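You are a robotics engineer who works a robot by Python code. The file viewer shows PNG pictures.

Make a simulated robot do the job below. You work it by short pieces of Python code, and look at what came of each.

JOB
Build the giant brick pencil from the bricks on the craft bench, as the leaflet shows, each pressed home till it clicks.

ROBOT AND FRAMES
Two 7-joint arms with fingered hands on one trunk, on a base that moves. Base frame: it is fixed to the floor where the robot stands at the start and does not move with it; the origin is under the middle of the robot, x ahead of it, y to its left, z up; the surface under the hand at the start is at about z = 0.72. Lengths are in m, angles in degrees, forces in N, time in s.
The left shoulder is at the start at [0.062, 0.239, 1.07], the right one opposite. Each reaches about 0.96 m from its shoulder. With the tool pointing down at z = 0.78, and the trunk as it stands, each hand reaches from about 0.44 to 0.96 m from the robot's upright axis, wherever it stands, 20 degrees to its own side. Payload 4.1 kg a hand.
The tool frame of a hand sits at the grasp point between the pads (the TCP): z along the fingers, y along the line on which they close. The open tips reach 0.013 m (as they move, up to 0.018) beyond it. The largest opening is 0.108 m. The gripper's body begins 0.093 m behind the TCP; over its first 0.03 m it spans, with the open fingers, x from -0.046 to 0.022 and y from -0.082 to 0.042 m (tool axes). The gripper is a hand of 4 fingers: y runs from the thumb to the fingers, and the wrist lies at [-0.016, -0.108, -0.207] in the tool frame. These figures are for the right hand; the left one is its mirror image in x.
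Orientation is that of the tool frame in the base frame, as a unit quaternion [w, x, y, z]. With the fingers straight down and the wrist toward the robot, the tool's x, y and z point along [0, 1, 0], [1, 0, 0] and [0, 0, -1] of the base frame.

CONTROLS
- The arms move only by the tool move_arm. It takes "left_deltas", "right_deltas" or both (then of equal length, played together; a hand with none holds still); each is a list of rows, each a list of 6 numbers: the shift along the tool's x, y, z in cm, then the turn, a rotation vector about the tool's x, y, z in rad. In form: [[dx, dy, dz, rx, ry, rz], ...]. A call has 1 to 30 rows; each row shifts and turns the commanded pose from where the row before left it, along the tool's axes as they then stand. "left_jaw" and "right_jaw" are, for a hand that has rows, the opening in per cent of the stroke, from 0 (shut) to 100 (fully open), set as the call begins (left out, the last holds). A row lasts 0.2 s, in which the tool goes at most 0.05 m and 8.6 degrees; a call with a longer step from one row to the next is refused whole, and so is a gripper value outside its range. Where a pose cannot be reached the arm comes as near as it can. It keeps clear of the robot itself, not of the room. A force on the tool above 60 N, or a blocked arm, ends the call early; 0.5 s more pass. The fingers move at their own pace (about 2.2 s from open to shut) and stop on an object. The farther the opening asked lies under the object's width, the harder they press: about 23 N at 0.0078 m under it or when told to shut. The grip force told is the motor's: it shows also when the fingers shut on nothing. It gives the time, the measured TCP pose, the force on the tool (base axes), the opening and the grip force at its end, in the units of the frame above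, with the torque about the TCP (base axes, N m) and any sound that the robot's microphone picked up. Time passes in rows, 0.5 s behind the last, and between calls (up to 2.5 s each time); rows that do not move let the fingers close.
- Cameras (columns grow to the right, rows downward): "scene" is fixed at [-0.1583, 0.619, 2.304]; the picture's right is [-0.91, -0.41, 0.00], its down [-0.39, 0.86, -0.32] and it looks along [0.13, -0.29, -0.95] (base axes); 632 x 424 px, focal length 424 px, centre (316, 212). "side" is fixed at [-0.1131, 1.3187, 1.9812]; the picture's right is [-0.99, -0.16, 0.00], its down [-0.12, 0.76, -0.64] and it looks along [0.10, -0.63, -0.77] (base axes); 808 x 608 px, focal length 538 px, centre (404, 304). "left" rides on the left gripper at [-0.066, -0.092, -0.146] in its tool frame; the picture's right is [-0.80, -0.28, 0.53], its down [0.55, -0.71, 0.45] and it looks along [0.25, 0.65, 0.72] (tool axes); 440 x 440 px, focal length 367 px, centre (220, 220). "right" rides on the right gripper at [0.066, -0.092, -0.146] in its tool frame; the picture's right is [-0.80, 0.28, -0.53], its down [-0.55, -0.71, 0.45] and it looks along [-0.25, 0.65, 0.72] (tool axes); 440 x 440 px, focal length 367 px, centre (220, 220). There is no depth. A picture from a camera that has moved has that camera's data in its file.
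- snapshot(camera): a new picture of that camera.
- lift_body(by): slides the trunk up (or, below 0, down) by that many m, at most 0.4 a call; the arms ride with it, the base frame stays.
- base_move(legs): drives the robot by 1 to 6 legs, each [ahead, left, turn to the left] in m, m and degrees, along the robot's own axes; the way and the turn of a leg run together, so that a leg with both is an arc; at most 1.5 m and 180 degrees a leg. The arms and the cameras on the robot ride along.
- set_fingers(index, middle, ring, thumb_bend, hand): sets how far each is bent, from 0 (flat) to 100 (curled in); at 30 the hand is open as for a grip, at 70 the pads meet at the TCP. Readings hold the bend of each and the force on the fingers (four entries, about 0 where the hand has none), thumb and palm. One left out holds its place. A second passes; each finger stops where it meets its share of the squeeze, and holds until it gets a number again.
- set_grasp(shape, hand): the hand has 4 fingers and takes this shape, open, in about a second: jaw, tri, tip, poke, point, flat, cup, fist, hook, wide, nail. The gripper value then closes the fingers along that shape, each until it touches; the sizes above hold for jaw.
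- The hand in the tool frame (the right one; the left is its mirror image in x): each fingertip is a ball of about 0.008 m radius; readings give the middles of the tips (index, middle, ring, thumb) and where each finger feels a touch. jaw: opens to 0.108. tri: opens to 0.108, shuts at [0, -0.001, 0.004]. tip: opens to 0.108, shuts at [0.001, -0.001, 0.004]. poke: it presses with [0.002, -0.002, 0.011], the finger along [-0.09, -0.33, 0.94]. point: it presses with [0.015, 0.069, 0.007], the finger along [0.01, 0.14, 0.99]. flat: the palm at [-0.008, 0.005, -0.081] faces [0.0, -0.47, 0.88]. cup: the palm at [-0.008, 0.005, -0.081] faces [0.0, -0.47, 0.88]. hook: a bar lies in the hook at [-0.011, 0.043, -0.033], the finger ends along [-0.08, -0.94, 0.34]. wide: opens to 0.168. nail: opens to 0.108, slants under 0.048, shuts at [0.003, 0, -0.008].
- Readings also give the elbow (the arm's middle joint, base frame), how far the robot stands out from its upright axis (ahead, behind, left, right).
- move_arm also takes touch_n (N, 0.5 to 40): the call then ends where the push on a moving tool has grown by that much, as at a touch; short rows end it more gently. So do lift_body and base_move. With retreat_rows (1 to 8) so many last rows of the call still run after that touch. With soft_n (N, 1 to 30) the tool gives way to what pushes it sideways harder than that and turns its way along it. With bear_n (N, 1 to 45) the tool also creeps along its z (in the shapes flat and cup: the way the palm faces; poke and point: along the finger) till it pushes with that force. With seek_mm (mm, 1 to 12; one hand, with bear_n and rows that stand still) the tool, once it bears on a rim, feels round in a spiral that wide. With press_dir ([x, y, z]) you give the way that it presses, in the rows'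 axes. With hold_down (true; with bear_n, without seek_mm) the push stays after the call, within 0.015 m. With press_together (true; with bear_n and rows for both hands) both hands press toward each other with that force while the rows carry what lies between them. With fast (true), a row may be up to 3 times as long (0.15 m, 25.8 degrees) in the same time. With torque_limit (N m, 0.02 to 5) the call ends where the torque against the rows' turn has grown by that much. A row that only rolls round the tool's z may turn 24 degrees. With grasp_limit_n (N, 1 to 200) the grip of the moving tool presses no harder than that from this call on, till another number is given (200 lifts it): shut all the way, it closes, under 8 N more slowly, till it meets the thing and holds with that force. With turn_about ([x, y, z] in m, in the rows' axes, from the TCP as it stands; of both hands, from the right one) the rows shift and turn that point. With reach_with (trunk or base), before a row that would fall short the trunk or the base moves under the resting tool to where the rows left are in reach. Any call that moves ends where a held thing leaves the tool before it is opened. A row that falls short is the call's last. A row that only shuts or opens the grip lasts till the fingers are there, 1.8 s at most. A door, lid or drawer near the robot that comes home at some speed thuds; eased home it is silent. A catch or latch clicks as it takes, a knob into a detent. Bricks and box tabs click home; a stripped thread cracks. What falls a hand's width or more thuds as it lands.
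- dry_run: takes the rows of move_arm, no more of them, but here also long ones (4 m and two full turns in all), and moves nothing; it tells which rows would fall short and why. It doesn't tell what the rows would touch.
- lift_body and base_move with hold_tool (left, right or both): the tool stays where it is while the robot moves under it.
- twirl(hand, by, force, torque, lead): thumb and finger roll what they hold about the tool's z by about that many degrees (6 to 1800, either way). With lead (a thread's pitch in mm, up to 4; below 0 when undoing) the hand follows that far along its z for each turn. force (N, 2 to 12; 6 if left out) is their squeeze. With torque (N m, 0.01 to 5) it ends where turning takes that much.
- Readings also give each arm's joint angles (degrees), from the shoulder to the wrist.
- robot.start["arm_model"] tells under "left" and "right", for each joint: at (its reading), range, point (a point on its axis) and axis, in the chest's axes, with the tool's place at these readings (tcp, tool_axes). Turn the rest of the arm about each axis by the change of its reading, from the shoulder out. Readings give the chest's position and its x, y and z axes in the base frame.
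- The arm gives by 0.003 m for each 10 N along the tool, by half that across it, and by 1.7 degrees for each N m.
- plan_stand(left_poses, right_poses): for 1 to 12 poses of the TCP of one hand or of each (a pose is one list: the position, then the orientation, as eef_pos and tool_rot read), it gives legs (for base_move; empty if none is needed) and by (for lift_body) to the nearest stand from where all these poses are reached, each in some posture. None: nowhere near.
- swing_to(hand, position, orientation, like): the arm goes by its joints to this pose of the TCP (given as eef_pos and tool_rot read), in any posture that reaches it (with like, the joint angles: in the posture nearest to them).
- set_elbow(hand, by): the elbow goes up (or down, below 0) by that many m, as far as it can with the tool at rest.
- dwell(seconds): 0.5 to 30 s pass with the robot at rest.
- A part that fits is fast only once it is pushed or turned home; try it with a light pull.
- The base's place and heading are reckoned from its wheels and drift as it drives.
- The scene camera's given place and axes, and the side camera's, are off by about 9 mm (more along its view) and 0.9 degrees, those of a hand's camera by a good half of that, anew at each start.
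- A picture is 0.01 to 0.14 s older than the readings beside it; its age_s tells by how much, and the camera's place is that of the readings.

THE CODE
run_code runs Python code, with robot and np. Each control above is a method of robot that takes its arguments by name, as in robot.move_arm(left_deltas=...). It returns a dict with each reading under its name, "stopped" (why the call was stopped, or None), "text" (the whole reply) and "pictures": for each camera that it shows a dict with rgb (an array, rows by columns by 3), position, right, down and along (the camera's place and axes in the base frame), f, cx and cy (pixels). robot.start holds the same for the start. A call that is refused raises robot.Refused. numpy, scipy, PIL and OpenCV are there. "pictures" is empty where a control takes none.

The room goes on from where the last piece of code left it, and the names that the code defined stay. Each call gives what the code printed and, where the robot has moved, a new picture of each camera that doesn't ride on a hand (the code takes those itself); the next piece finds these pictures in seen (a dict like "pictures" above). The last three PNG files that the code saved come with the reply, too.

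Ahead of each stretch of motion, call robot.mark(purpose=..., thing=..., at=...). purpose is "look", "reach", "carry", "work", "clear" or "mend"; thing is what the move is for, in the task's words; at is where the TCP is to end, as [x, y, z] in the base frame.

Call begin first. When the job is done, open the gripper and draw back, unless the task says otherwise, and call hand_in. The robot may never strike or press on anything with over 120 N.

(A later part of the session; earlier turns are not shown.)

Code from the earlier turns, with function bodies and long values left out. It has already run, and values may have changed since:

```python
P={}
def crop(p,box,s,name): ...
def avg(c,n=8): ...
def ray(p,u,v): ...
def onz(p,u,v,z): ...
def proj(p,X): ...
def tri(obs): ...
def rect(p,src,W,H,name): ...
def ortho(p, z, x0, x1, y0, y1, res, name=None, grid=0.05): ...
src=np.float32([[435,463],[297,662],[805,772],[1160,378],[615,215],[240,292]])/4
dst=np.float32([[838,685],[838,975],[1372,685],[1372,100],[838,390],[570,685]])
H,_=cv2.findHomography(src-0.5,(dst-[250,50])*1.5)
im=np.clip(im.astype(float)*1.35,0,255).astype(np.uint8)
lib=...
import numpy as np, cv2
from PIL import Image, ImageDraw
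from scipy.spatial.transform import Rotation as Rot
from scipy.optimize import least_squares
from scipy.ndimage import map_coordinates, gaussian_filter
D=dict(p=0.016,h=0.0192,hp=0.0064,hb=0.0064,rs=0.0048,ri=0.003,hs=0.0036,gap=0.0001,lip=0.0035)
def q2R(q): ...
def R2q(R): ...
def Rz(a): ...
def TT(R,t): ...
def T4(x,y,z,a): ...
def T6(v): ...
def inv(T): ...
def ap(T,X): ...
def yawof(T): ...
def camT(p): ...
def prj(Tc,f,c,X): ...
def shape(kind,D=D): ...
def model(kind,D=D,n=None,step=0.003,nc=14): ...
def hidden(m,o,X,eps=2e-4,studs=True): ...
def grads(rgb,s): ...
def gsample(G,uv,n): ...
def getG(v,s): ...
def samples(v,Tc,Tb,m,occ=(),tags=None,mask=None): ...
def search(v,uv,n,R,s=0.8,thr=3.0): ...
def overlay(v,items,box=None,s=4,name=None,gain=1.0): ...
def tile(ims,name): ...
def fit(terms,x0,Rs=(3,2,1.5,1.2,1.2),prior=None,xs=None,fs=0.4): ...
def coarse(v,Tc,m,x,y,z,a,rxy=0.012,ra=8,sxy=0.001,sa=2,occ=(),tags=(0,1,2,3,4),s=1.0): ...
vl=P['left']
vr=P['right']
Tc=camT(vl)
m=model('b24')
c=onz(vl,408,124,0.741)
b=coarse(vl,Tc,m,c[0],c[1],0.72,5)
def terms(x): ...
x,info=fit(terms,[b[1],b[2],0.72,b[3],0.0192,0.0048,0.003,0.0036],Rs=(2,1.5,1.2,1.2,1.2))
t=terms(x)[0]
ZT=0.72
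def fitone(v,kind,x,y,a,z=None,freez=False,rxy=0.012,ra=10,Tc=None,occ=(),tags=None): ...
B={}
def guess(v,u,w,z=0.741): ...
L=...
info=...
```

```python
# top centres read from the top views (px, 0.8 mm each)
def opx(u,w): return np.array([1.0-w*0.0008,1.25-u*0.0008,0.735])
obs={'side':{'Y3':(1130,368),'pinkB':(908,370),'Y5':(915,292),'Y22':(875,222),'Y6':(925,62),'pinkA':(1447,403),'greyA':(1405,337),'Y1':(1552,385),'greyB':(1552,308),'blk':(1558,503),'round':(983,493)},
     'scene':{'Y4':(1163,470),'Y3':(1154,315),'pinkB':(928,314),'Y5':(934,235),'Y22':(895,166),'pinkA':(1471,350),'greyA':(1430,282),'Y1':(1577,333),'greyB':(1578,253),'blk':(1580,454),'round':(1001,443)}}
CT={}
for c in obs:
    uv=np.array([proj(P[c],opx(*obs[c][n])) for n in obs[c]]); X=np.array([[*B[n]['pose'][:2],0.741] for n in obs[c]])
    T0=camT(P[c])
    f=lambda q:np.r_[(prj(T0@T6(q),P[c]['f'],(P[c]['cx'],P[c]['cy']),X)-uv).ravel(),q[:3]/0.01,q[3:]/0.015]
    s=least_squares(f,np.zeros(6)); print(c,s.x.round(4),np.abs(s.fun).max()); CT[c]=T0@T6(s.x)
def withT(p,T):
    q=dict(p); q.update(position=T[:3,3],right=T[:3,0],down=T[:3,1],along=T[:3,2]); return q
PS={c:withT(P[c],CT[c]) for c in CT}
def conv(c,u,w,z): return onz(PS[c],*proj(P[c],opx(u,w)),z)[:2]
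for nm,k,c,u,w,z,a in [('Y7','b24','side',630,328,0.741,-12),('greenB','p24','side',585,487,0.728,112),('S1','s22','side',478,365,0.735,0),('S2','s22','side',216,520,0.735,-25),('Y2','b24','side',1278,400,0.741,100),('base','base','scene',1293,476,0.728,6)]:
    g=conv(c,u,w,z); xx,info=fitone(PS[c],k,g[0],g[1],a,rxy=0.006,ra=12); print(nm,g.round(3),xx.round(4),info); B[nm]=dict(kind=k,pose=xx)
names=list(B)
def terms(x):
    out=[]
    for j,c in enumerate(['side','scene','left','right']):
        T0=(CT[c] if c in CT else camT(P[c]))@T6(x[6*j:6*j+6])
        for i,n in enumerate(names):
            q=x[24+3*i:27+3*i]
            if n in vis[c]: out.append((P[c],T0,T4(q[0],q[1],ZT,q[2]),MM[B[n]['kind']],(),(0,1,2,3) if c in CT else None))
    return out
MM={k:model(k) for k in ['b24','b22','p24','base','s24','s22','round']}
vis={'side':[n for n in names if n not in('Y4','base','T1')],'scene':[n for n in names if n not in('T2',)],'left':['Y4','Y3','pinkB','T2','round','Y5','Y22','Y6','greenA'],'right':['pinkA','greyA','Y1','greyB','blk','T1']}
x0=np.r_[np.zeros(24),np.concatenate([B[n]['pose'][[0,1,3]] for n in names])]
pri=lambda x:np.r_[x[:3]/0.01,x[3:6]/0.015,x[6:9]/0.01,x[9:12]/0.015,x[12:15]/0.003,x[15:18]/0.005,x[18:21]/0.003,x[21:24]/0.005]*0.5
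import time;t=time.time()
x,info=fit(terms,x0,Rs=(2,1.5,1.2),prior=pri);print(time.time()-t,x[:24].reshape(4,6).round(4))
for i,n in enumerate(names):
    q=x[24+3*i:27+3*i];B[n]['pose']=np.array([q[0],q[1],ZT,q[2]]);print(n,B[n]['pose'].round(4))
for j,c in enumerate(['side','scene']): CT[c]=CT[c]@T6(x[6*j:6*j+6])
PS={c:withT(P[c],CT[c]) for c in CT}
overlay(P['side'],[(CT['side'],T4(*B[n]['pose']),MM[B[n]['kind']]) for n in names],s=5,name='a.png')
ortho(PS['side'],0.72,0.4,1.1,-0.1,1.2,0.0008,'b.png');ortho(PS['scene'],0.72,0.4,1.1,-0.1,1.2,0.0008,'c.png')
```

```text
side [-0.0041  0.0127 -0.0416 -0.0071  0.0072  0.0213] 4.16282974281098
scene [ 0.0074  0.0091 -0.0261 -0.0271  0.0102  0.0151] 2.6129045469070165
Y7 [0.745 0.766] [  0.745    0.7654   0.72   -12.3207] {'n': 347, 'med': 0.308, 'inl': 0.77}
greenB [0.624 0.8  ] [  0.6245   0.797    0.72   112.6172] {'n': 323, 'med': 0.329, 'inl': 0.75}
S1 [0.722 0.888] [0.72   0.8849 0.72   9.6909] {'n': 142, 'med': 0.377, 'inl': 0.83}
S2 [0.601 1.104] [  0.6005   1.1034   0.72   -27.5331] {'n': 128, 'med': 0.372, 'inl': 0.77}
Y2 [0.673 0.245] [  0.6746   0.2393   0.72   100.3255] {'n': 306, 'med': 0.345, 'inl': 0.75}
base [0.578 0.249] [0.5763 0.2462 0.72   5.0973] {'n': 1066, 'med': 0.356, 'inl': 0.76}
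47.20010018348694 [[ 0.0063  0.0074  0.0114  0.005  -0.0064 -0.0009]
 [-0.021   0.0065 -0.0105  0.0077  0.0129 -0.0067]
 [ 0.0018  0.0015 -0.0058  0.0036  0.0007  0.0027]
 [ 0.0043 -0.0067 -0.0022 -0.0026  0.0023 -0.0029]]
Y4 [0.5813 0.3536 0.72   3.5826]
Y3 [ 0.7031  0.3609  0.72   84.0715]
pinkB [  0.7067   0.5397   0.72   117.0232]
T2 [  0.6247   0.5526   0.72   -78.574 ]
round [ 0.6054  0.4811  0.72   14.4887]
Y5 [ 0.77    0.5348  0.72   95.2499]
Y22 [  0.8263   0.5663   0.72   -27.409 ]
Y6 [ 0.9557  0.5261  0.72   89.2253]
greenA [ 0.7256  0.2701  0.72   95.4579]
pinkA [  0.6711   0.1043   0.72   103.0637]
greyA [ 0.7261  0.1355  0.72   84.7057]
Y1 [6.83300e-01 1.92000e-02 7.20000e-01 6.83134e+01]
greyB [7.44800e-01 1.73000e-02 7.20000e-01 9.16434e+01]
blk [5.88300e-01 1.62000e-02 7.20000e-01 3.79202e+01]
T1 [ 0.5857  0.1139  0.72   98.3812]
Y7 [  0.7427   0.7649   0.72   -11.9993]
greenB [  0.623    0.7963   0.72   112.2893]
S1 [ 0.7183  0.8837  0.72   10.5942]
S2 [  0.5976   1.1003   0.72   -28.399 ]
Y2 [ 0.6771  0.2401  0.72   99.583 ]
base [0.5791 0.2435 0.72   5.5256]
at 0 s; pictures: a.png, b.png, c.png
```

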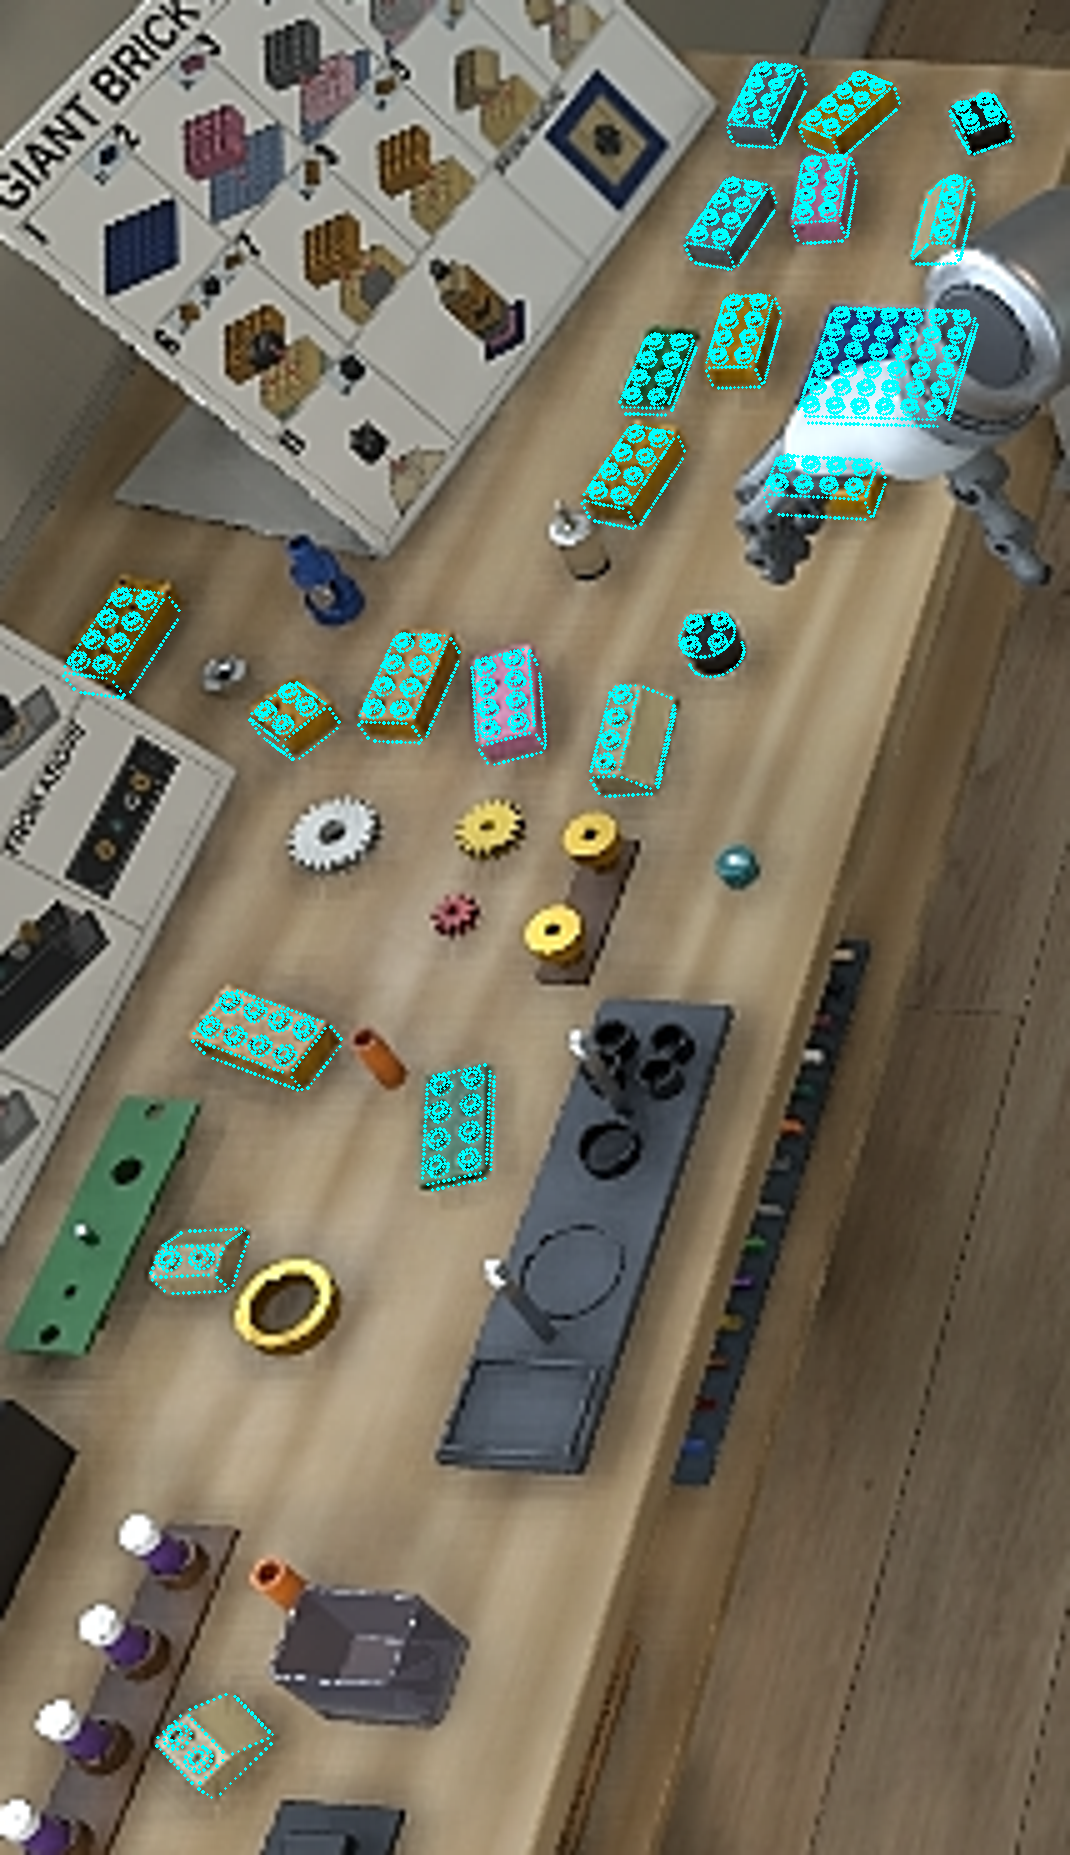

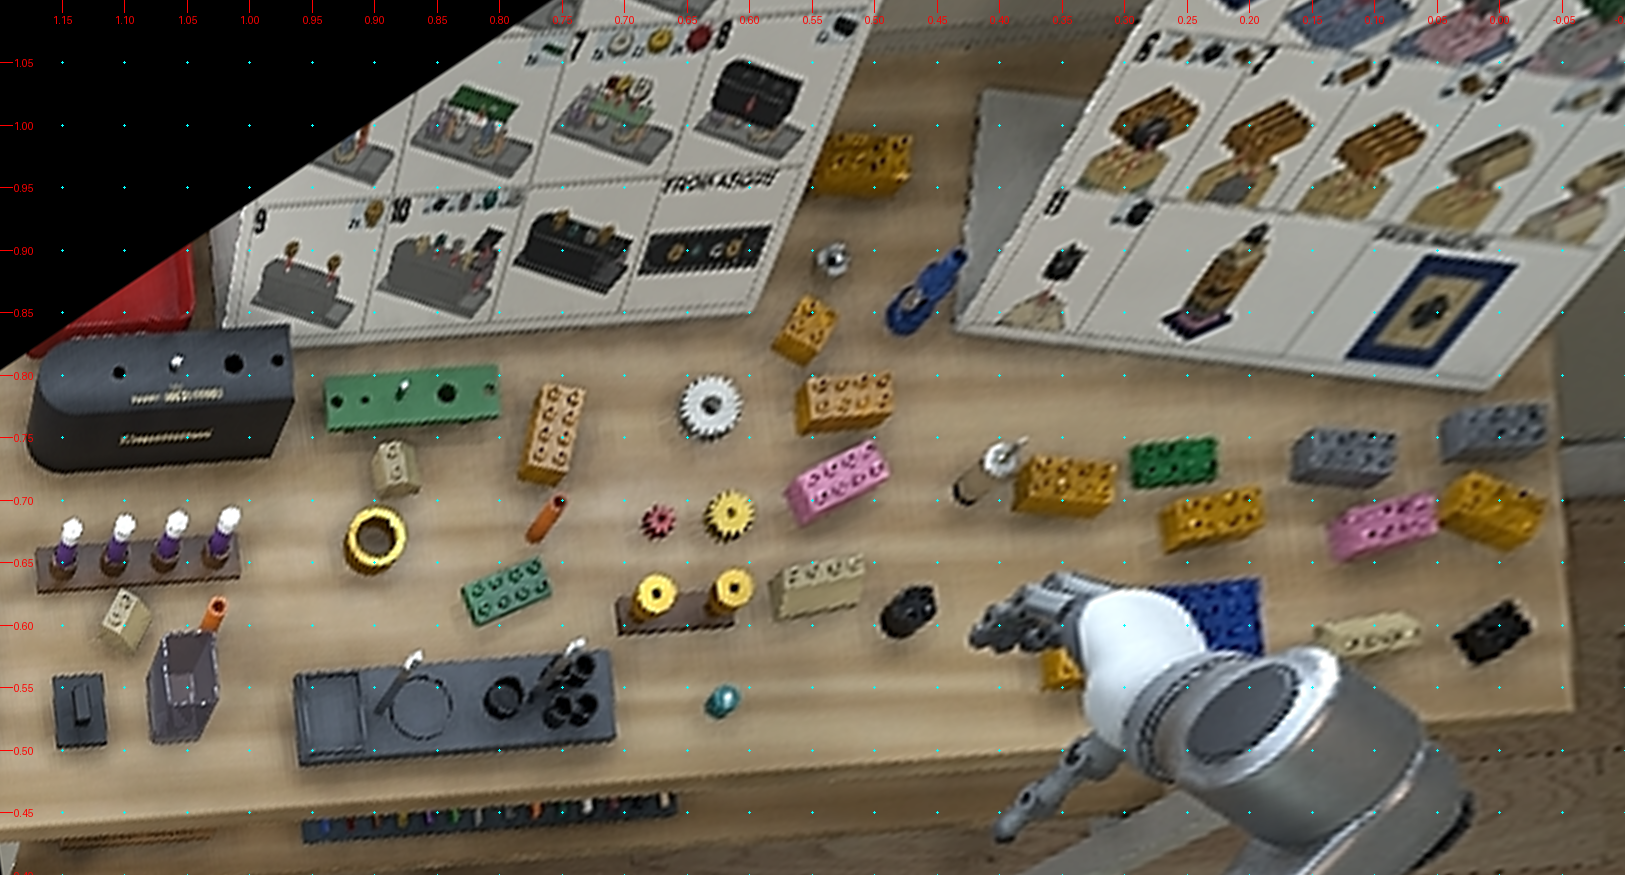

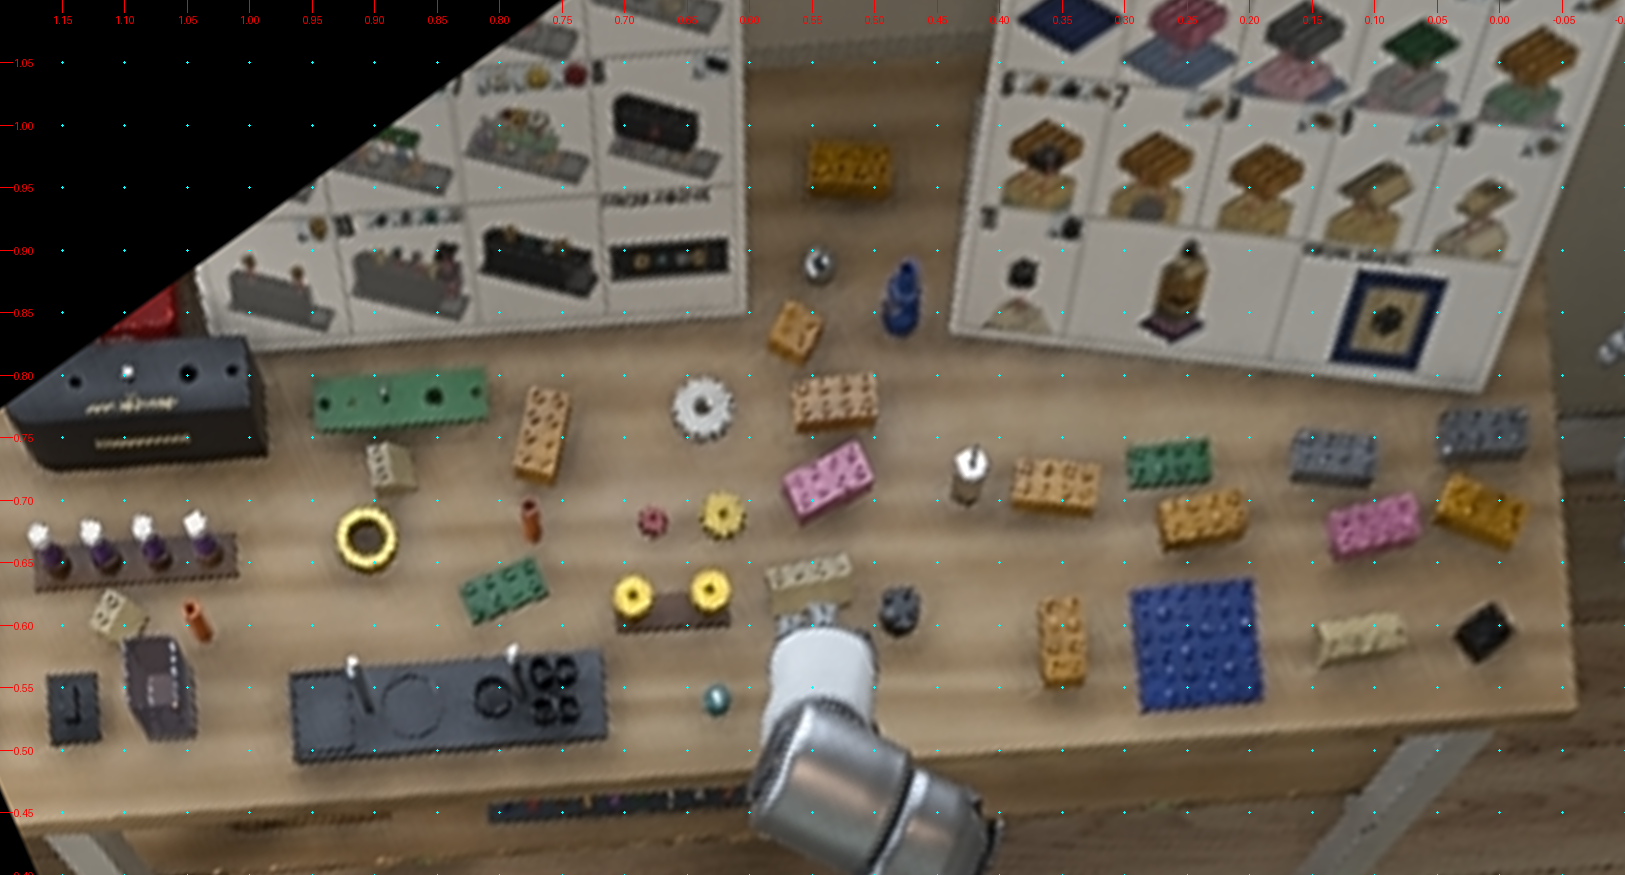

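```python
lib2=r'''
AM=robot.start['arm_model']
def fk(hand,q):
    a=AM[hand]; T=np.eye(4); pts=[]
    for j in range(7):
        p=np.array(a['point'][j]); ax=np.array(a['axis'][j]); ax=ax/np.linalg.norm(ax)
        pts.append(ap(T,p))
        R=Rot.from_rotvec(ax*np.radians(q[j]-a['at'][j])).as_matrix(); T=T@TT(R,p-R@p)
    U,_,V=np.linalg.svd(np.array(a['tool_axes']).T)
    return T@TT(U@V,a['tcp']),np.array(pts)
def Rt(psi): 
    c,s=np.cos(np.radians(psi)),np.sin(np.radians(psi)); return np.array([[-s,c,0],[c,s,0],[0,0,-1.]])
def tool(x,y,z,psi): return TT(Rt(psi),[x,y,z])
def psiof(T): return np.degrees(np.arctan2(T[1,1],T[0,1]))
def ik(hand,Tg,chest,q0):
    rg=np.array(AM[hand]['range']); Tl=inv(chest)@Tg
    def f(q):
        T,_=fk(hand,q); return np.r_[(T[:3,3]-Tl[:3,3])*100,Rot.from_matrix(T[:3,:3]@Tl[:3,:3].T).as_rotvec()*20,(q-q0)*2e-4]
    s=least_squares(f,np.clip(q0,rg[:,0]+3.1,rg[:,1]-3.1),bounds=(rg[:,0]+3,rg[:,1]-3),max_nfev=60)
    return s.x,np.linalg.norm(s.fun[:6])
'''
open('lib2.py','w').write(lib2); exec(lib2)
S=robot.start
for h in('left','right'):
    T,pts=fk(h,S[h+'_joint angles']); print(h,T.round(3)); print(pts.round(3))
for base in [(0.10,0.42),(0.12,0.45)]:
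  ch=TT(np.eye(3),[base[0],base[1],1.068]); print('base',base)
  for h,poses in [('right',[(0.58,0.24,0.74,5),(0.58,0.24,0.74,95),(0.58,0.24,0.92,5),(0.58,0.24,0.92,95),(0.745,0.017,0.735,92),(0.745,0.017,0.735,2),(0.683,0.019,0.735,68),(0.588,0.016,0.735,38),(0.77,0.535,0.735,95),(0.77,0.535,0.735,5),(0.956,0.526,0.735,0),(0.707,0.54,0.735,117)]),
                ('left',[(0.58,0.24,0.74,5),(0.58,0.24,0.74,-85),(0.58,0.24,0.92,5),(0.58,0.24,0.92,-85),(0.956,0.526,0.735,0),(0.826,0.566,0.735,-27),(0.77,0.535,0.735,-85),(0.598,1.10,0.735,-28),(0.718,0.884,0.735,10),(0.623,0.796,0.73,-68),(0.743,0.765,0.735,-102)])]:
    q=np.array(S[h+'_joint angles'])
    for p in poses:
        q1,e=ik(h,tool(*p),ch,q); print(h,p,q1.round(0),round(e,2),ap(ch,fk(h,q1)[1][3]).round(2))
```

```text
left [[ 0.001  1.     0.003  0.396]
 [ 1.    -0.001  0.004  0.538]
 [ 0.004  0.003 -1.    -0.126]
 [ 0.     0.     0.     1.   ]]
[[ 0.067  0.164  0.001]
 [ 0.059  0.237  0.003]
 [ 0.032  0.343 -0.031]
 [-0.003  0.603 -0.097]
 [ 0.093  0.587 -0.044]
 [ 0.288  0.553  0.081]
 [ 0.321  0.553  0.037]]
right [[-0.001  1.     0.004  0.554]
 [ 1.     0.001  0.004  0.041]
 [ 0.004  0.004 -1.    -0.037]
 [ 0.     0.     0.     1.   ]]
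[[ 0.067 -0.168  0.   ]
 [ 0.087 -0.233  0.028]
 [ 0.187 -0.264  0.076]
 [ 0.427 -0.307  0.192]
 [ 0.468 -0.206  0.206]
 [ 0.445  0.023  0.169]
 [ 0.478  0.024  0.125]]
base (0.1, 0.42)
right (0.58, 0.24, 0.74, 5) [  78.   64.  -92.  132. -141.   68.  -86.] 0.0 [ 0.47 -0.08  1.1 ]
right (0.58, 0.24, 0.74, 95) [ 113.   48. -143.  110. -161.  -22. -120.] 0.0 [0.51 0.05 1.26]
right (0.58, 0.24, 0.92, 5) [  96.   75.  -82.  133. -111.   71. -100.] 0.0 [ 0.41 -0.1   1.21]
right (0.58, 0.24, 0.92, 95) [ 133.   58. -144.  114. -161.  -36. -108.] 4.37 [0.42 0.02 1.35]
right (0.745, 0.017, 0.735, 92) [  91.   50. -144.   48. -161.  -72. -124.] 2.61 [ 0.52 -0.    1.13]
right (0.745, 0.017, 0.735, 2) [  73.   78.  -95.   90. -108.   30. -139.] 0.0 [ 0.39 -0.14  1.12]
right (0.683, 0.019, 0.735, 68) [ 100.   66. -144.   82. -161.  -39. -116.] 2.21 [ 0.45 -0.07  1.2 ]
right (0.588, 0.016, 0.735, 38) [ 105.   86. -144.  113. -161.   -2. -106.] 1.81 [ 0.35 -0.14  1.21]
right (0.77, 0.535, 0.735, 95) [ 106.    4. -137.   48. -161.  -45.  -87.] 0.0 [0.55 0.31 1.14]
right (0.77, 0.535, 0.735, 5) [  88.   17.  -89.   69. -124.   62. -102.] 0.0 [0.57 0.22 1.07]
right (0.956, 0.526, 0.735, 0) [  83.   -5.  -25.    6. -161.   45. -148.] 2.41 [0.54 0.33 1.03]
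right (0.707, 0.54, 0.735, 117) [ 108.    3. -136.   54. -161.  -53. -104.] 0.0 [0.54 0.33 1.15]
left (0.58, 0.24, 0.74, 5) [  71.    5.  -86.  107.   34. -105.  117.] 0.0 [0.54 0.58 0.94]
left (0.58, 0.24, 0.74, -85) [ 65.  20. -74. 108.  58. -57.  15.] 0.0 [0.54 0.69 0.93]
left (0.58, 0.24, 0.92, 5) [110.  16. -87. 115.  71. -91. 129.] 0.0 [0.55 0.57 1.21]
left (0.58, 0.24, 0.92, -85) [ 69.  14. -48. 113.  68. -84.  14.] 0.0 [0.55 0.65 0.96]
left (0.956, 0.526, 0.735, 0) [ 61.  15. -42.  52.  27. -64.  41.] 0.0 [0.53 0.67 0.92]
left (0.826, 0.566, 0.735, -27) [ 45.  35. -42.  94.  42. -68.  25.] 0.0 [0.46 0.82 0.87]
left (0.77, 0.535, 0.735, -85) [ 58.  43. -55.  88.  93. -63. -39.] 0.0 [0.5  0.84 0.96]
left (0.598, 1.1, 0.735, -28) [  3.  62.  17.  83.  84. -77. -42.] 0.0 [0.21 1.   0.9 ]
left (0.718, 0.884, 0.735, 10) [ 17.  61. -21. 109.  38. -69.  46.] 0.0 [0.28 0.98 0.89]
left (0.623, 0.796, 0.73, -68) [ 14.  66. -15. 113.  91. -70. -39.] 0.0 [0.27 1.   0.92]
left (0.743, 0.765, 0.735, -102) [ 51.  55. -43.  75. 108. -86. -80.] 0.0 [0.44 0.92 0.97]
base (0.12, 0.45)
right (0.58, 0.24, 0.74, 5) [  76.   70.  -92.  135. -143.   67.  -87.] 0.0 [ 0.46 -0.08  1.11]
right (0.58, 0.24, 0.74, 95) [ 112.   54. -144.  113. -161.  -21. -125.] 0.89 [0.51 0.04 1.25]
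right (0.58, 0.24, 0.92, 5) [  95.   82.  -82.  137. -110.   69. -103.] 0.0 [ 0.4  -0.1   1.21]
right (0.58, 0.24, 0.92, 95) [ 134.   70. -144.  133. -112.    7. -169.] 10.47 [ 0.4  -0.01  1.34]
right (0.745, 0.017, 0.735, 92) [  89.   53. -144.   47. -161.  -75. -126.] 3.08 [0.53 0.01 1.12]
right (0.745, 0.017, 0.735, 2) [  72.   82.  -96.   91. -105.   27. -144.] 0.0 [ 0.39 -0.12  1.12]
right (0.683, 0.019, 0.735, 68) [  99.   70. -144.   82. -161.  -42. -119.] 2.84 [ 0.45 -0.06  1.19]
right (0.588, 0.016, 0.735, 38) [ 102.   93. -144.  112. -107.    2. -169.] 3.35 [ 0.32 -0.14  1.2 ]
right (0.77, 0.535, 0.735, 95) [ 108.   10. -135.   59. -161.  -40.  -91.] 0.0 [0.57 0.31 1.17]
right (0.77, 0.535, 0.735, 5) [  88.   22.  -90.   78. -126.   63.  -97.] 0.0 [0.59 0.21 1.07]
right (0.956, 0.526, 0.735, 0) [  83.   -3.  -23.    6. -161.   49. -151.] 0.14 [0.56 0.35 1.03]
right (0.707, 0.54, 0.735, 117) [ 111.    8. -135.   64. -161.  -48. -107.] 0.0 [0.57 0.33 1.18]
left (0.58, 0.24, 0.74, 5) [  79.    2.  -91.  105.   42. -102.  125.] 0.0 [0.56 0.57 0.98]
left (0.58, 0.24, 0.74, -85) [ 70.  17. -80. 107.  56. -53.  23.] 0.0 [0.57 0.69 0.96]
left (0.58, 0.24, 0.92, 5) [109.  11. -84. 112.  71. -95. 130.] 0.0 [0.56 0.57 1.2 ]
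left (0.58, 0.24, 0.92, -85) [ 74.  14. -54. 112.  69. -78.  20.] 0.0 [0.58 0.66 0.99]
left (0.956, 0.526, 0.735, 0) [ 60.  16. -46.  58.  26. -67.  47.] 0.0 [0.55 0.7  0.91]
left (0.826, 0.566, 0.735, -27) [ 45.  34. -45.  98.  39. -70.  30.] 0.0 [0.48 0.85 0.87]
left (0.77, 0.535, 0.735, -85) [ 61.  44. -61.  93.  93. -58. -33.] 0.0 [0.52 0.87 0.97]
left (0.598, 1.1, 0.735, -28) [ -4.  62.  19.  92.  83. -74. -36.] 0.0 [0.2  1.03 0.9 ]
left (0.718, 0.884, 0.735, 10) [ 16.  61. -23. 115.  35. -71.  51.] 0.0 [0.3  1.01 0.89]
left (0.623, 0.796, 0.73, -68) [ 12.  65. -15. 119.  88. -68. -33.] 0.0 [0.28 1.03 0.91]
left (0.743, 0.765, 0.735, -102) [ 47.  56. -39.  84. 106. -85. -73.] 0.0 [0.45 0.95 0.96]
at 0 s; pictures: none, as the robot has not moved
```

```python
for u,w in [(255,170),(330,170),(440,175),(470,222),(598,226)]: print('floor',onz(PS['side'],u,w,0).round(2))
# leaflet corners and tall things by triangulation
def tri2(a,b): return tri([(PS['side'],*a),(PS['scene'],*b)]).round(3)
print('leaflet',tri2((57.5,235),(31.8,145)),tri2((143.5,146),(109.6,56)),tri2((209.5,217),(166,111.4)),tri2((142.5,307),(102.6,192)))
def o2(c,u,w): return proj(PS[c],np.array([1.1-w*0.0008,1.2-u*0.0008,0.72]))
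for nm,a,b in [('motor tip',(1026,440),(977,447)),('motor top',(1001,459),(971,463)),('blue',(958,256),(909,266)),('tube1',(559,502),(529,507)),('rod1',(577,647),(512,652)),('rod2',(415,658),(352,663)),('knob',(735,586),(709,589)),('purple',(230,518),(195,522)),('purple4',(71,529),(38,533)),('tube2',(219,606),(191,611)),('nut',(833,259),(818,263)),('ring',(376,535),(366,536)),('housing hole',(233,363),(187,373))]:
    print(nm,tri2(o2('side',*a),o2('scene',*b)))
ch=TT(np.eye(3),[0.10,0.42,1.068])
q=np.array([55,35,-45,100,60,-70,10.])
for p in [(0.62,0.12,0.95,10),(0.58,0.24,0.74,5),(0.58,0.24,0.74,95),(0.58,0.24,0.92,5),(0.58,0.24,0.92,95),(0.745,0.017,0.735,92),(0.745,0.017,0.735,2),(0.683,0.019,0.735,68),(0.588,0.016,0.735,38),(0.586,0.114,0.735,98),(0.67,0.104,0.735,103)]:
    q1,e=ik('right',tool(*p),ch,q); print(p,q1.round(0),round(e,2),ap(ch,fk('right',q1)[1][3]).round(2))
crop(P['side'],(0,380,260,608),5,'a.png')
```

```text
floor [ 1.18 -1.19  0.  ]
floor [ 0.73 -1.25 -0.  ]
floor [ 0.07 -1.29  0.  ]
floor [-0.14 -0.89  0.  ]
floor [-0.83 -0.95 -0.  ]
leaflet [0.977 0.425 0.996] [0.926 0.006 0.999] [0.783 0.017 0.726] [0.832 0.44  0.727]
motor tip [0.706 0.427 0.783]
motor top [0.707 0.429 0.759]
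blue [0.845 0.48  0.784]
tube1 [0.671 0.773 0.763]
rod1 [0.535 0.782 0.81 ]
rod2 [0.526 0.903 0.811]
knob [0.61  0.633 0.756]
purple [0.653 1.03  0.774]
purple4 [0.645 1.152 0.773]
tube2 [0.59  1.036 0.764]
nut [0.876 0.547 0.741]
ring [0.663 0.905 0.735]
housing hole [0.759 1.033 0.791]
(0.62, 0.12, 0.95, 10) [ 34.  64. -10. 141.  64. -99.  51.] 0.0 [ 0.35 -0.14  0.96]
(0.58, 0.24, 0.74, 5) [ 19.  40. -43. 141.  14. -99.  58.] 0.0 [ 0.32 -0.04  0.79]
(0.58, 0.24, 0.74, 95) [ 34.  58. -39. 126.  89. -71. -35.] 0.0 [ 0.37 -0.11  0.91]
(0.58, 0.24, 0.92, 5) [  51.   50.  -32.  141.   61. -112.   72.] 4.22 [ 0.46 -0.06  0.95]
(0.58, 0.24, 0.92, 95) [ 46.  59. -21. 129. 107. -86. -22.] 0.0 [ 0.42 -0.11  0.97]
(0.745, 0.017, 0.735, 92) [ 44.  54. -28.  72. 100. -91. -75.] 0.0 [ 0.42 -0.09  0.94]
(0.745, 0.017, 0.735, 2) [ 23.  54. -23. 108.  40. -70.  34.] 0.0 [ 0.32 -0.11  0.87]
(0.683, 0.019, 0.735, 68) [ 24.  62. -17.  99.  92. -75. -45.] 0.0 [ 0.32 -0.14  0.91]
(0.588, 0.016, 0.735, 38) [  1.  80. -18. 126.  71. -45.   2.] 0.0 [ 0.2  -0.2   0.99]
(0.586, 0.114, 0.735, 98) [ 24.  63. -23. 116. 100. -80. -56.] 0.0 [ 0.31 -0.15  0.92]
(0.67, 0.104, 0.735, 103) [ 40.  60. -35.  97. 105. -83. -68.] 0.0 [ 0.39 -0.12  0.95]
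at 0 s; pictures: a.png
```

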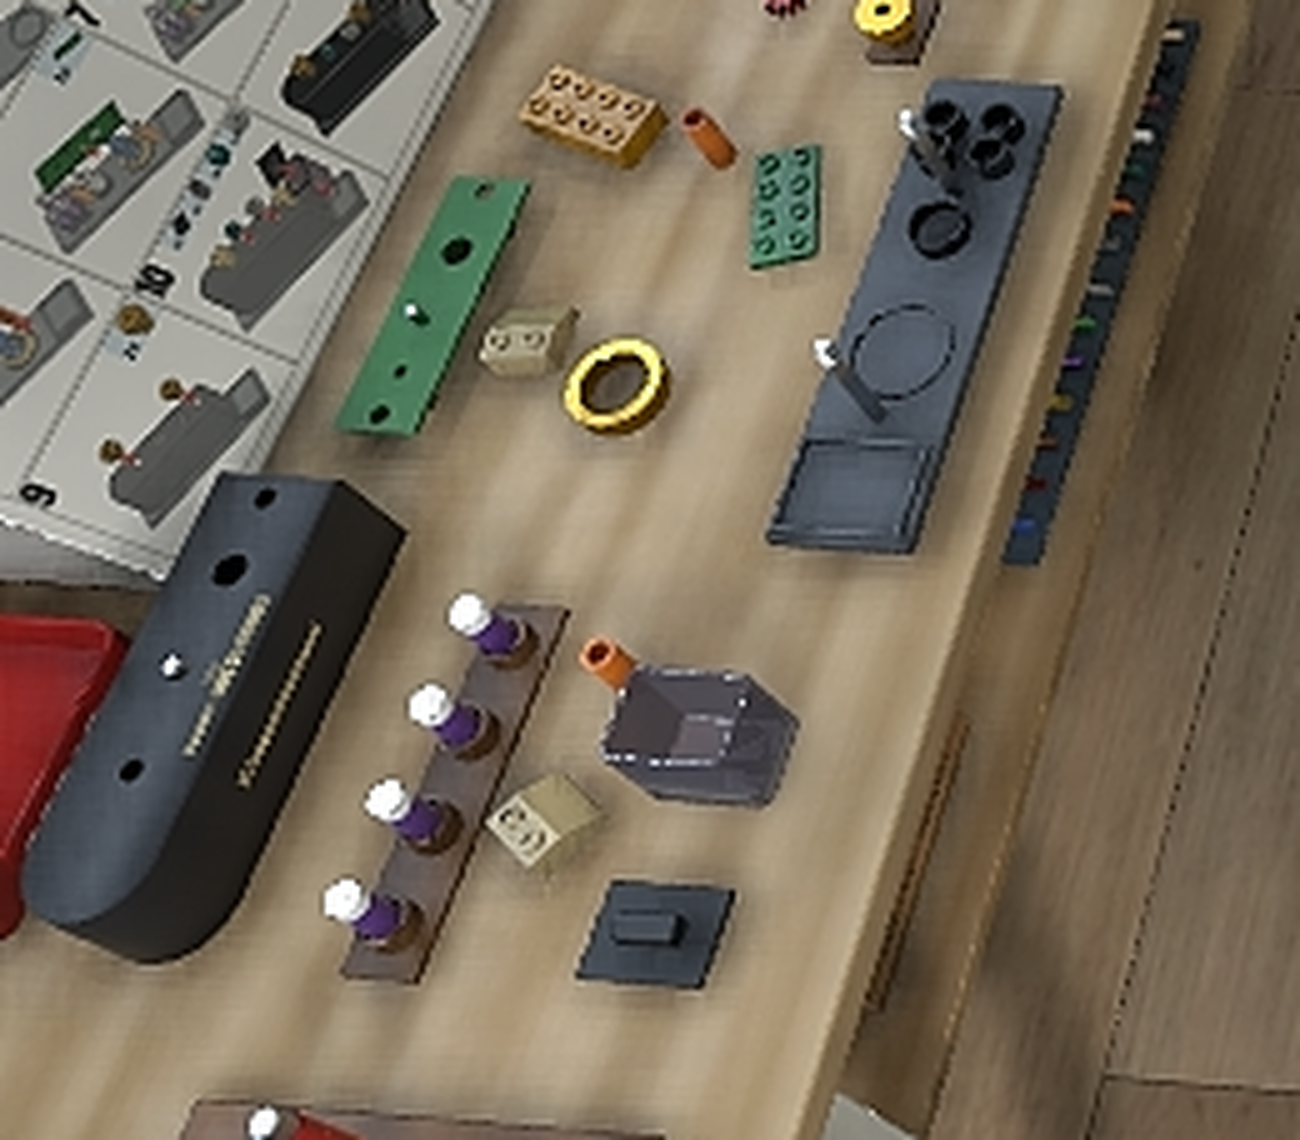

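```python
ch=TT(np.eye(3),[0.08,0.36,1.068])
q=np.array([45,45,-35,110,70,-75,10.])
for h,poses in [('right',[(0.58,0.24,0.74,5),(0.58,0.24,0.74,95),(0.58,0.24,0.90,5),(0.58,0.24,0.90,95),(0.745,0.017,0.735,92),(0.745,0.017,0.735,2),(0.683,0.019,0.735,68),(0.588,0.016,0.735,38),(0.586,0.114,0.735,98)]),
                ('left',[(0.58,0.24,0.74,5),(0.58,0.24,0.74,-85),(0.58,0.24,0.94,5),(0.58,0.24,0.94,-85),(0.956,0.526,0.735,0),(0.956,0.526,0.80,0),(0.826,0.566,0.735,-27),(0.77,0.535,0.735,-85),(0.598,1.10,0.735,-28),(0.718,0.884,0.735,10),(0.623,0.796,0.73,-68),(0.743,0.765,0.735,-102),(0.743,0.765,0.735,-12)])]:
    for p in poses:
        q1,e=ik(h,tool(*p),ch,q); print(h,p,q1.round(0),round(e,2),ap(ch,fk(h,q1)[1][3]).round(2))
ch0=TT(np.eye(3),S['chest position'])
q0=np.array(S['right_joint angles']); 
q1,e=ik('right',tool(0.55,-0.26,0.92,13),ch0,np.array([40,55,-30,125,60,-85,40.])); print(q1.round(1),e)
A=(ch0@fk('right',q0)[0])[:3,3];Bq=(ch0@fk('right',q1)[0])[:3,3]
for s in np.linspace(0,1,11):
    T=ch0@fk('right',q0+(q1-q0)*s)[0]; p=T[:3,3]; t=np.clip((p-A)@(Bq-A)/((Bq-A)@(Bq-A)),0,1); print(round(s,1),p.round(3),round(np.linalg.norm(p-A-t*(Bq-A)),3),T[:3,2].round(2))
print(robot.plan_stand(left_poses=[[0.956,0.526,0.735,*R2q(Rt(0))],[0.598,1.10,0.735,*R2q(Rt(-28))],[0.58,0.24,0.74,*R2q(Rt(5))]],right_poses=[[0.745,0.017,0.735,*R2q(Rt(92))],[0.58,0.24,0.74,*R2q(Rt(5))]]))
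```

```text
right (0.58, 0.24, 0.74, 5) [ 37.  44. -62. 137.  18. -96.  77.] 0.0 [ 0.39 -0.1   0.85]
right (0.58, 0.24, 0.74, 95) [ 37.  47. -39. 122.  82. -76. -30.] 0.0 [ 0.39 -0.12  0.88]
right (0.58, 0.24, 0.9, 5) [  55.   44.  -45.  141.   49. -112.   80.] 1.99 [ 0.47 -0.08  0.95]
right (0.58, 0.24, 0.9, 95) [ 47.  44. -22. 126.  95. -94. -17.] 0.0 [ 0.44 -0.1   0.91]
right (0.745, 0.017, 0.735, 92) [ 46.  49. -29.  74.  96. -89. -70.] 0.0 [ 0.42 -0.12  0.93]
right (0.745, 0.017, 0.735, 2) [ 28.  48. -27. 107.  35. -75.  38.] 0.0 [ 0.34 -0.14  0.85]
right (0.683, 0.019, 0.735, 68) [ 29.  57. -22. 102.  87. -73. -38.] 0.0 [ 0.33 -0.18  0.9 ]
right (0.588, 0.016, 0.735, 38) [  6.  63. -15. 128.  61. -63.   6.] 0.0 [ 0.21 -0.22  0.89]
right (0.586, 0.114, 0.735, 98) [ 30.  58. -30. 117.  96. -78. -49.] 0.0 [ 0.33 -0.18  0.91]
left (0.58, 0.24, 0.74, 5) [  67.   14.  -84.  113.   31. -106.  112.] 0.0 [0.52 0.58 0.92]
left (0.58, 0.24, 0.74, -85) [ 57.  25. -65. 112.  60. -63.   6.] 0.0 [0.49 0.68 0.9 ]
left (0.58, 0.24, 0.94, 5) [  89.   20.  -69.  121.   59. -112.  116.] 0.0 [0.55 0.58 1.09]
left (0.58, 0.24, 0.94, -85) [ 71.  25. -47. 117.  77. -81.  12.] 0.0 [0.54 0.65 0.99]
left (0.956, 0.526, 0.735, 0) [ 66.  24. -56.  49.  42. -56.  42.] 0.0 [0.52 0.65 0.95]
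left (0.956, 0.526, 0.8, 0) [ 68.  26. -52.  55.  43. -64.  41.] 0.0 [0.53 0.66 0.98]
left (0.826, 0.566, 0.735, -27) [ 46.  41. -42.  90.  49. -63.  19.] 0.0 [0.44 0.79 0.89]
left (0.77, 0.535, 0.735, -85) [ 52.  40. -39.  81.  89. -76. -48.] 0.0 [0.46 0.78 0.92]
left (0.598, 1.1, 0.735, -28) [ 15.  67.   8.  61.  90. -76. -55.] 0.0 [0.24 0.95 0.94]
left (0.718, 0.884, 0.735, 10) [ 18.  58. -15.  99.  42. -67.  33.] 0.0 [0.27 0.91 0.89]
left (0.623, 0.796, 0.73, -68) [ 15.  62.  -8. 102.  93. -78. -49.] 0.0 [0.26 0.93 0.91]
left (0.743, 0.765, 0.735, -102) [ 51.  50. -31.  59.  99. -98. -89.] 0.0 [0.44 0.83 0.96]
left (0.743, 0.765, 0.735, -12) [ 25.  55. -23. 102.  49. -65.  21.] 0.0 [0.31 0.89 0.88]
[ 38.8  62.8 -23.2 137.9  57.8 -92.7  52.1] 2.9417188767537988e-06
0.0 [0.556 0.043 1.031] 0.0 [ 0.  0. -1.]
0.1 [0.476 0.116 1.037] 0.109 [-0.33  0.48 -0.82]
0.2 [0.417 0.159 1.106] 0.196 [-0.51  0.8  -0.33]
0.3 [0.409 0.161 1.204] 0.256 [-0.39  0.89  0.25]
0.4 [0.455 0.122 1.286] 0.286 [0.01 0.77 0.64]
0.5 [0.533 0.056 1.32 ] 0.29 [0.5  0.53 0.68]
0.6 [ 0.613 -0.02   1.292] 0.275 [0.88 0.28 0.38]
0.7 [ 0.664 -0.094  1.215] 0.245 [ 0.99  0.11 -0.11]
0.8 [ 0.67  -0.158  1.11 ] 0.185 [ 0.81  0.02 -0.58]
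0.9 [ 0.629 -0.212  1.005] 0.1 [ 0.44  0.   -0.9 ]
1.0 [ 0.55 -0.26  0.92] 0.0 [-0.  0. -1.]
{'stopped': None, 'text': 'legs: [[0.225, 0.375, 0.0], [0.0, 0.0, -15.0]]\nby: -0.1', 'legs': [[0.225, 0.375, 0.0], [0.0, 0.0, -15.0]], 'by': -0.1, 'pictures': {}}
at 0 s; pictures: scene, side
```

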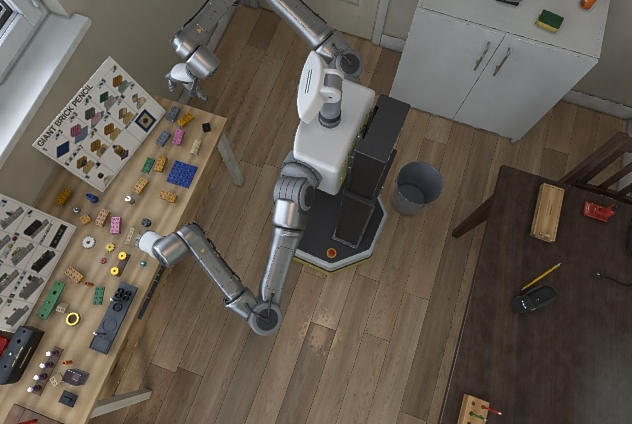

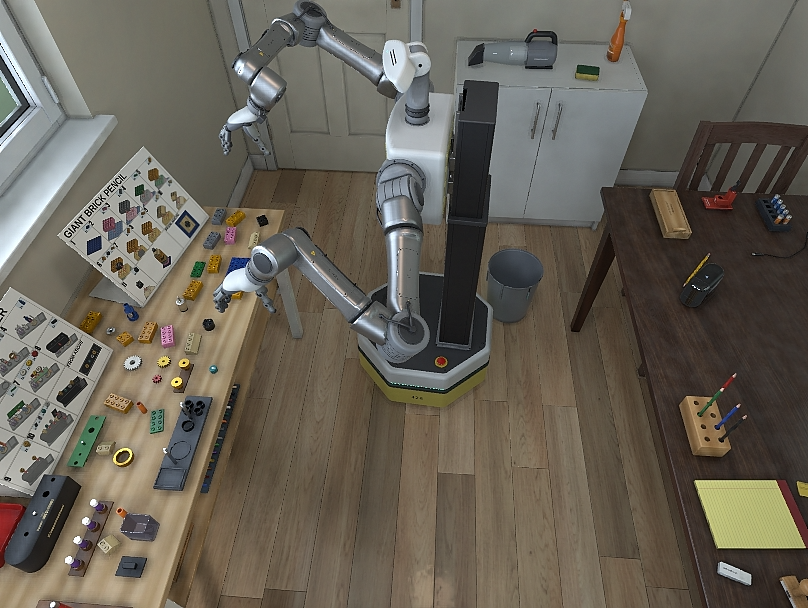

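```python
lib3=r'''
LOG=[]
def upd(r):
    global S
    S=r; LOG.append({k:v for k,v in r.items() if k!='pictures'}); return r
def pose(h,r=None):
    r=S if r is None else r; return TT(q2R(r[h+'_tool_rot']),r[h+'_eef_pos'])
def show(h,r=None):
    r=S if r is None else r; T=pose(h,r)
    print(h,'t',r['time_s'],'pos',T[:3,3].round(4),'psi',round(psiof(T),2),'tilt',np.degrees(T[:2,2]).round(2),'F',r[h+'_ft_force'],'M',r[h+'_moment'],'w',r[h+'_gripper_width'],'grip',r[h+'_grip_force'],'stopped',r['stopped'])
    known=set(robot.start.keys())
    ex={k:v for k,v in r.items() if k not in known}
    if ex: print('   extra',ex)
VIEWS=[]
def look(h,n=4,tag=''):
    p=avg(h,n); p['hand']=h; p['tool']=pose(h); p['Tn']=camT(p); p['tag']=tag; p['tips']=np.array(S[h+'_fingertips']); p['id']=len(VIEWS); VIEWS.append(p); return p
'''
open('lib3.py','w').write(lib3); exec(lib3)
S=robot.start
for h in('left','right'):
    v=look(h,6,'start'); print(h,(inv(v['tool'])@v['Tn']).round(4))
robot.mark(purpose='reach',thing='first pink brick',at=[0.55,-0.26,0.92])
try:
    r=upd(robot.swing_to(hand='right',position=[0.55,-0.26,0.92],orientation=R2q(Rt(13)),like=[39,63,-23,136,58,-92,52]))
    print(r['text'])
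except robot.Refused as e: print('refused',e)
```

```text
left [[-0.7974  0.5498  0.2489 -0.0656]
 [-0.2826 -0.7045  0.651  -0.0914]
 [ 0.5333  0.4488  0.7171 -0.1481]
 [ 0.      0.      0.      1.    ]]
right [[-0.7965 -0.5512 -0.2483  0.0669]
 [ 0.2845 -0.7042  0.6505 -0.0916]
 [-0.5335  0.4475  0.7177 -0.1453]
 [ 0.      0.      0.      1.    ]]
time_s: 4.7
left_eef_pos: [0.4017, 0.542, 0.9394]
left_tool_rot: [0.0, 0.707, 0.707, -0.001]
left_ft_force: [-0.8, 0.2, 0.5]
left_moment: [-0.01, -0.03, 0.0]
left_gripper_width: 0.1076
left_grip_force: 0.0
left_shape: jaw
left_bend: [30.0, 30.0, 30.0, 30.0]
left_finger forces: [0.0, 0.0, 0.0, 0.1, 0.0, 0.0]
left_fingertips: [[-0.0094, 0.061, 0.0049], [0.0097, 0.061, 0.0042], [0.0283, 0.0623, 0.0009], [0.0067, -0.0609, 0.0021]]
left_joint angles: [-22.6, 70.3, 46.5, 134.5, 77.7, -85.3, 24.3]
left_elbow: [-0.0007, 0.6059, 0.9708]
right_eef_pos: [0.5503, -0.2595, 0.9185]
right_tool_rot: [-0.001, 0.622, 0.783, -0.001]
right_ft_force: [0.0, 0.5, -0.1]
right_moment: [-0.01, -0.01, 0.0]
right_gripper_width: 0.1079
right_grip_force: 0.0
right_shape: jaw
right_bend: [30.0, 30.0, 30.0, 30.0]
right_finger forces: [0.1, 0.1, 0.0, 0.1, 0.0, 0.0]
right_fingertips: [[0.0086, 0.0612, 0.0043], [-0.0102, 0.0616, 0.0039], [-0.0281, 0.0621, 0.0], [-0.0078, -0.0611, 0.0019]]
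right_joint angles: [39.3, 64.2, -23.8, 138.3, 58.6, -91.6, 53.0]
right_elbow: [0.2798, -0.5522, 0.9697]
trunk travel left (down, up): [-0.575, 0.365]
robot x, y, heading: [-0.0024, -0.0011, 0.1]
stands out: [0.635, 0.289, 0.679, 0.63]
chest position: [0.0022, 0.0011, 1.0672]
chest axes: [[1.0, 0.0, -0.0023], [0.0, 1.0, -0.0007], [0.0023, 0.0007, 1.0]]
at 5 s; pictures: scene, side
```

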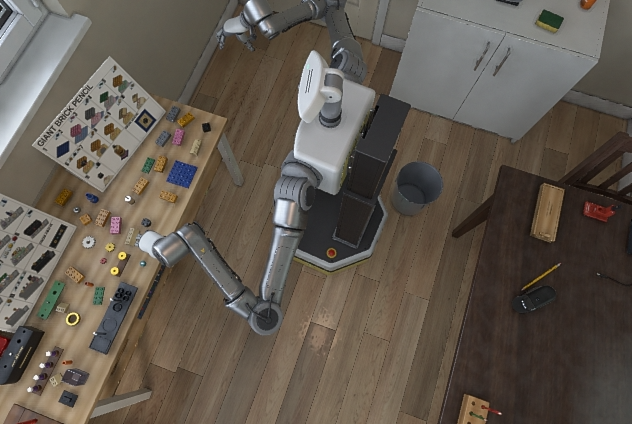

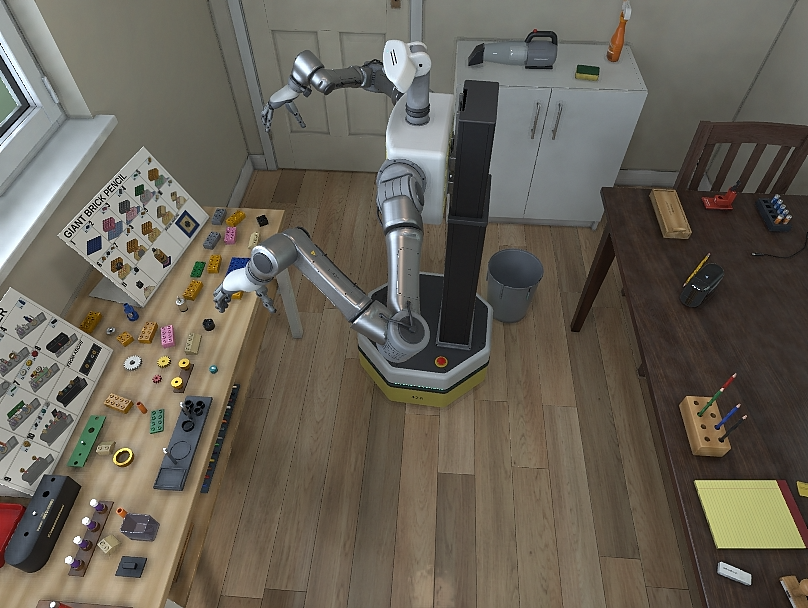

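```python
for h in('left','right'):
    p=robot.snapshot(camera=h)['pictures'][h]; print(h,p['position'],(inv(pose(h))@camT(p))[:3].round(4))
robot.mark(purpose='reach',thing='first pink brick',at=[0.62,0.10,0.92])
r=upd(robot.base_move(legs=[[0.072,0.36,0]])); print(r['text'])
for h in('left','right'):
    v=look(h,6,'stand'); print(h,(inv(v['tool'])@v['Tn'])[:3].round(4))
    crop(v,(0,0,440,440),2.5,h[0]+'.png')
```

```text
left [0.311  0.4756 1.086 ] [[-0.7969  0.5502  0.2495 -0.0666]
 [-0.2839 -0.7055  0.6494 -0.0909]
 [ 0.5333  0.4466  0.7184 -0.1464]]
right [ 0.447  -0.2166  1.0668] [[-0.798  -0.5481 -0.2504  0.0652]
 [ 0.2831 -0.7078  0.6472 -0.0913]
 [-0.5319  0.4456  0.72   -0.148 ]]
time_s: 7.5
left_eef_pos: [0.4713, 0.9135, 0.9378]
left_tool_rot: [0.0, 0.705, 0.709, -0.001]
left_ft_force: [-0.5, -0.6, 0.7]
left_moment: [-0.01, 0.02, 0.05]
left_gripper_width: 0.1076
left_grip_force: 0.0
left_shape: jaw
left_bend: [30.0, 30.0, 30.0, 30.0]
left_finger forces: [0.0, 0.1, 0.0, 0.0, 0.0, 0.0]
left_fingertips: [[-0.0094, 0.061, 0.0049], [0.0097, 0.061, 0.0042], [0.0283, 0.0623, 0.0009], [0.0067, -0.0609, 0.0021]]
left_joint angles: [-22.6, 70.3, 46.5, 134.4, 77.7, -85.3, 24.3]
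left_elbow: [0.0673, 0.9738, 0.9699]
right_eef_pos: [0.6231, 0.1142, 0.9206]
right_tool_rot: [-0.001, 0.621, 0.784, -0.001]
right_ft_force: [0.3, -0.1, 0.2]
right_moment: [-0.02, 0.02, 0.01]
right_gripper_width: 0.1079
right_grip_force: 0.1
right_shape: jaw
right_bend: [30.0, 30.0, 30.0, 30.0]
right_finger forces: [0.0, 0.1, 0.1, 0.0, 0.0, 0.0]
right_fingertips: [[0.0086, 0.0612, 0.0043], [-0.0102, 0.0616, 0.0039], [-0.0281, 0.0621, 0.0], [-0.0078, -0.0611, 0.0019]]
right_joint angles: [39.2, 64.3, -23.7, 138.4, 58.7, -91.6, 53.0]
right_elbow: [0.3508, -0.1837, 0.9693]
trunk travel left (down, up): [-0.574, 0.366]
robot x, y, heading: [0.0688, 0.3697, 0.2]
stands out: [0.634, 0.289, 0.679, 0.63]
chest position: [0.0747, 0.3716, 1.0664]
chest axes: [[1.0, 0.0051, -0.0024], [-0.0051, 1.0, -0.0013], [0.0024, 0.0013, 1.0]]
left [[-0.7983  0.5487  0.2483 -0.0658]
 [-0.284  -0.7065  0.6483 -0.093 ]
 [ 0.5311  0.447   0.7198 -0.1464]]
right [[-0.7977 -0.5494 -0.2487  0.0654]
 [ 0.2846 -0.7065  0.6479 -0.0915]
 [-0.5317  0.446   0.7199 -0.1452]]
at 7 s; pictures: scene, side, l.png, r.png
```

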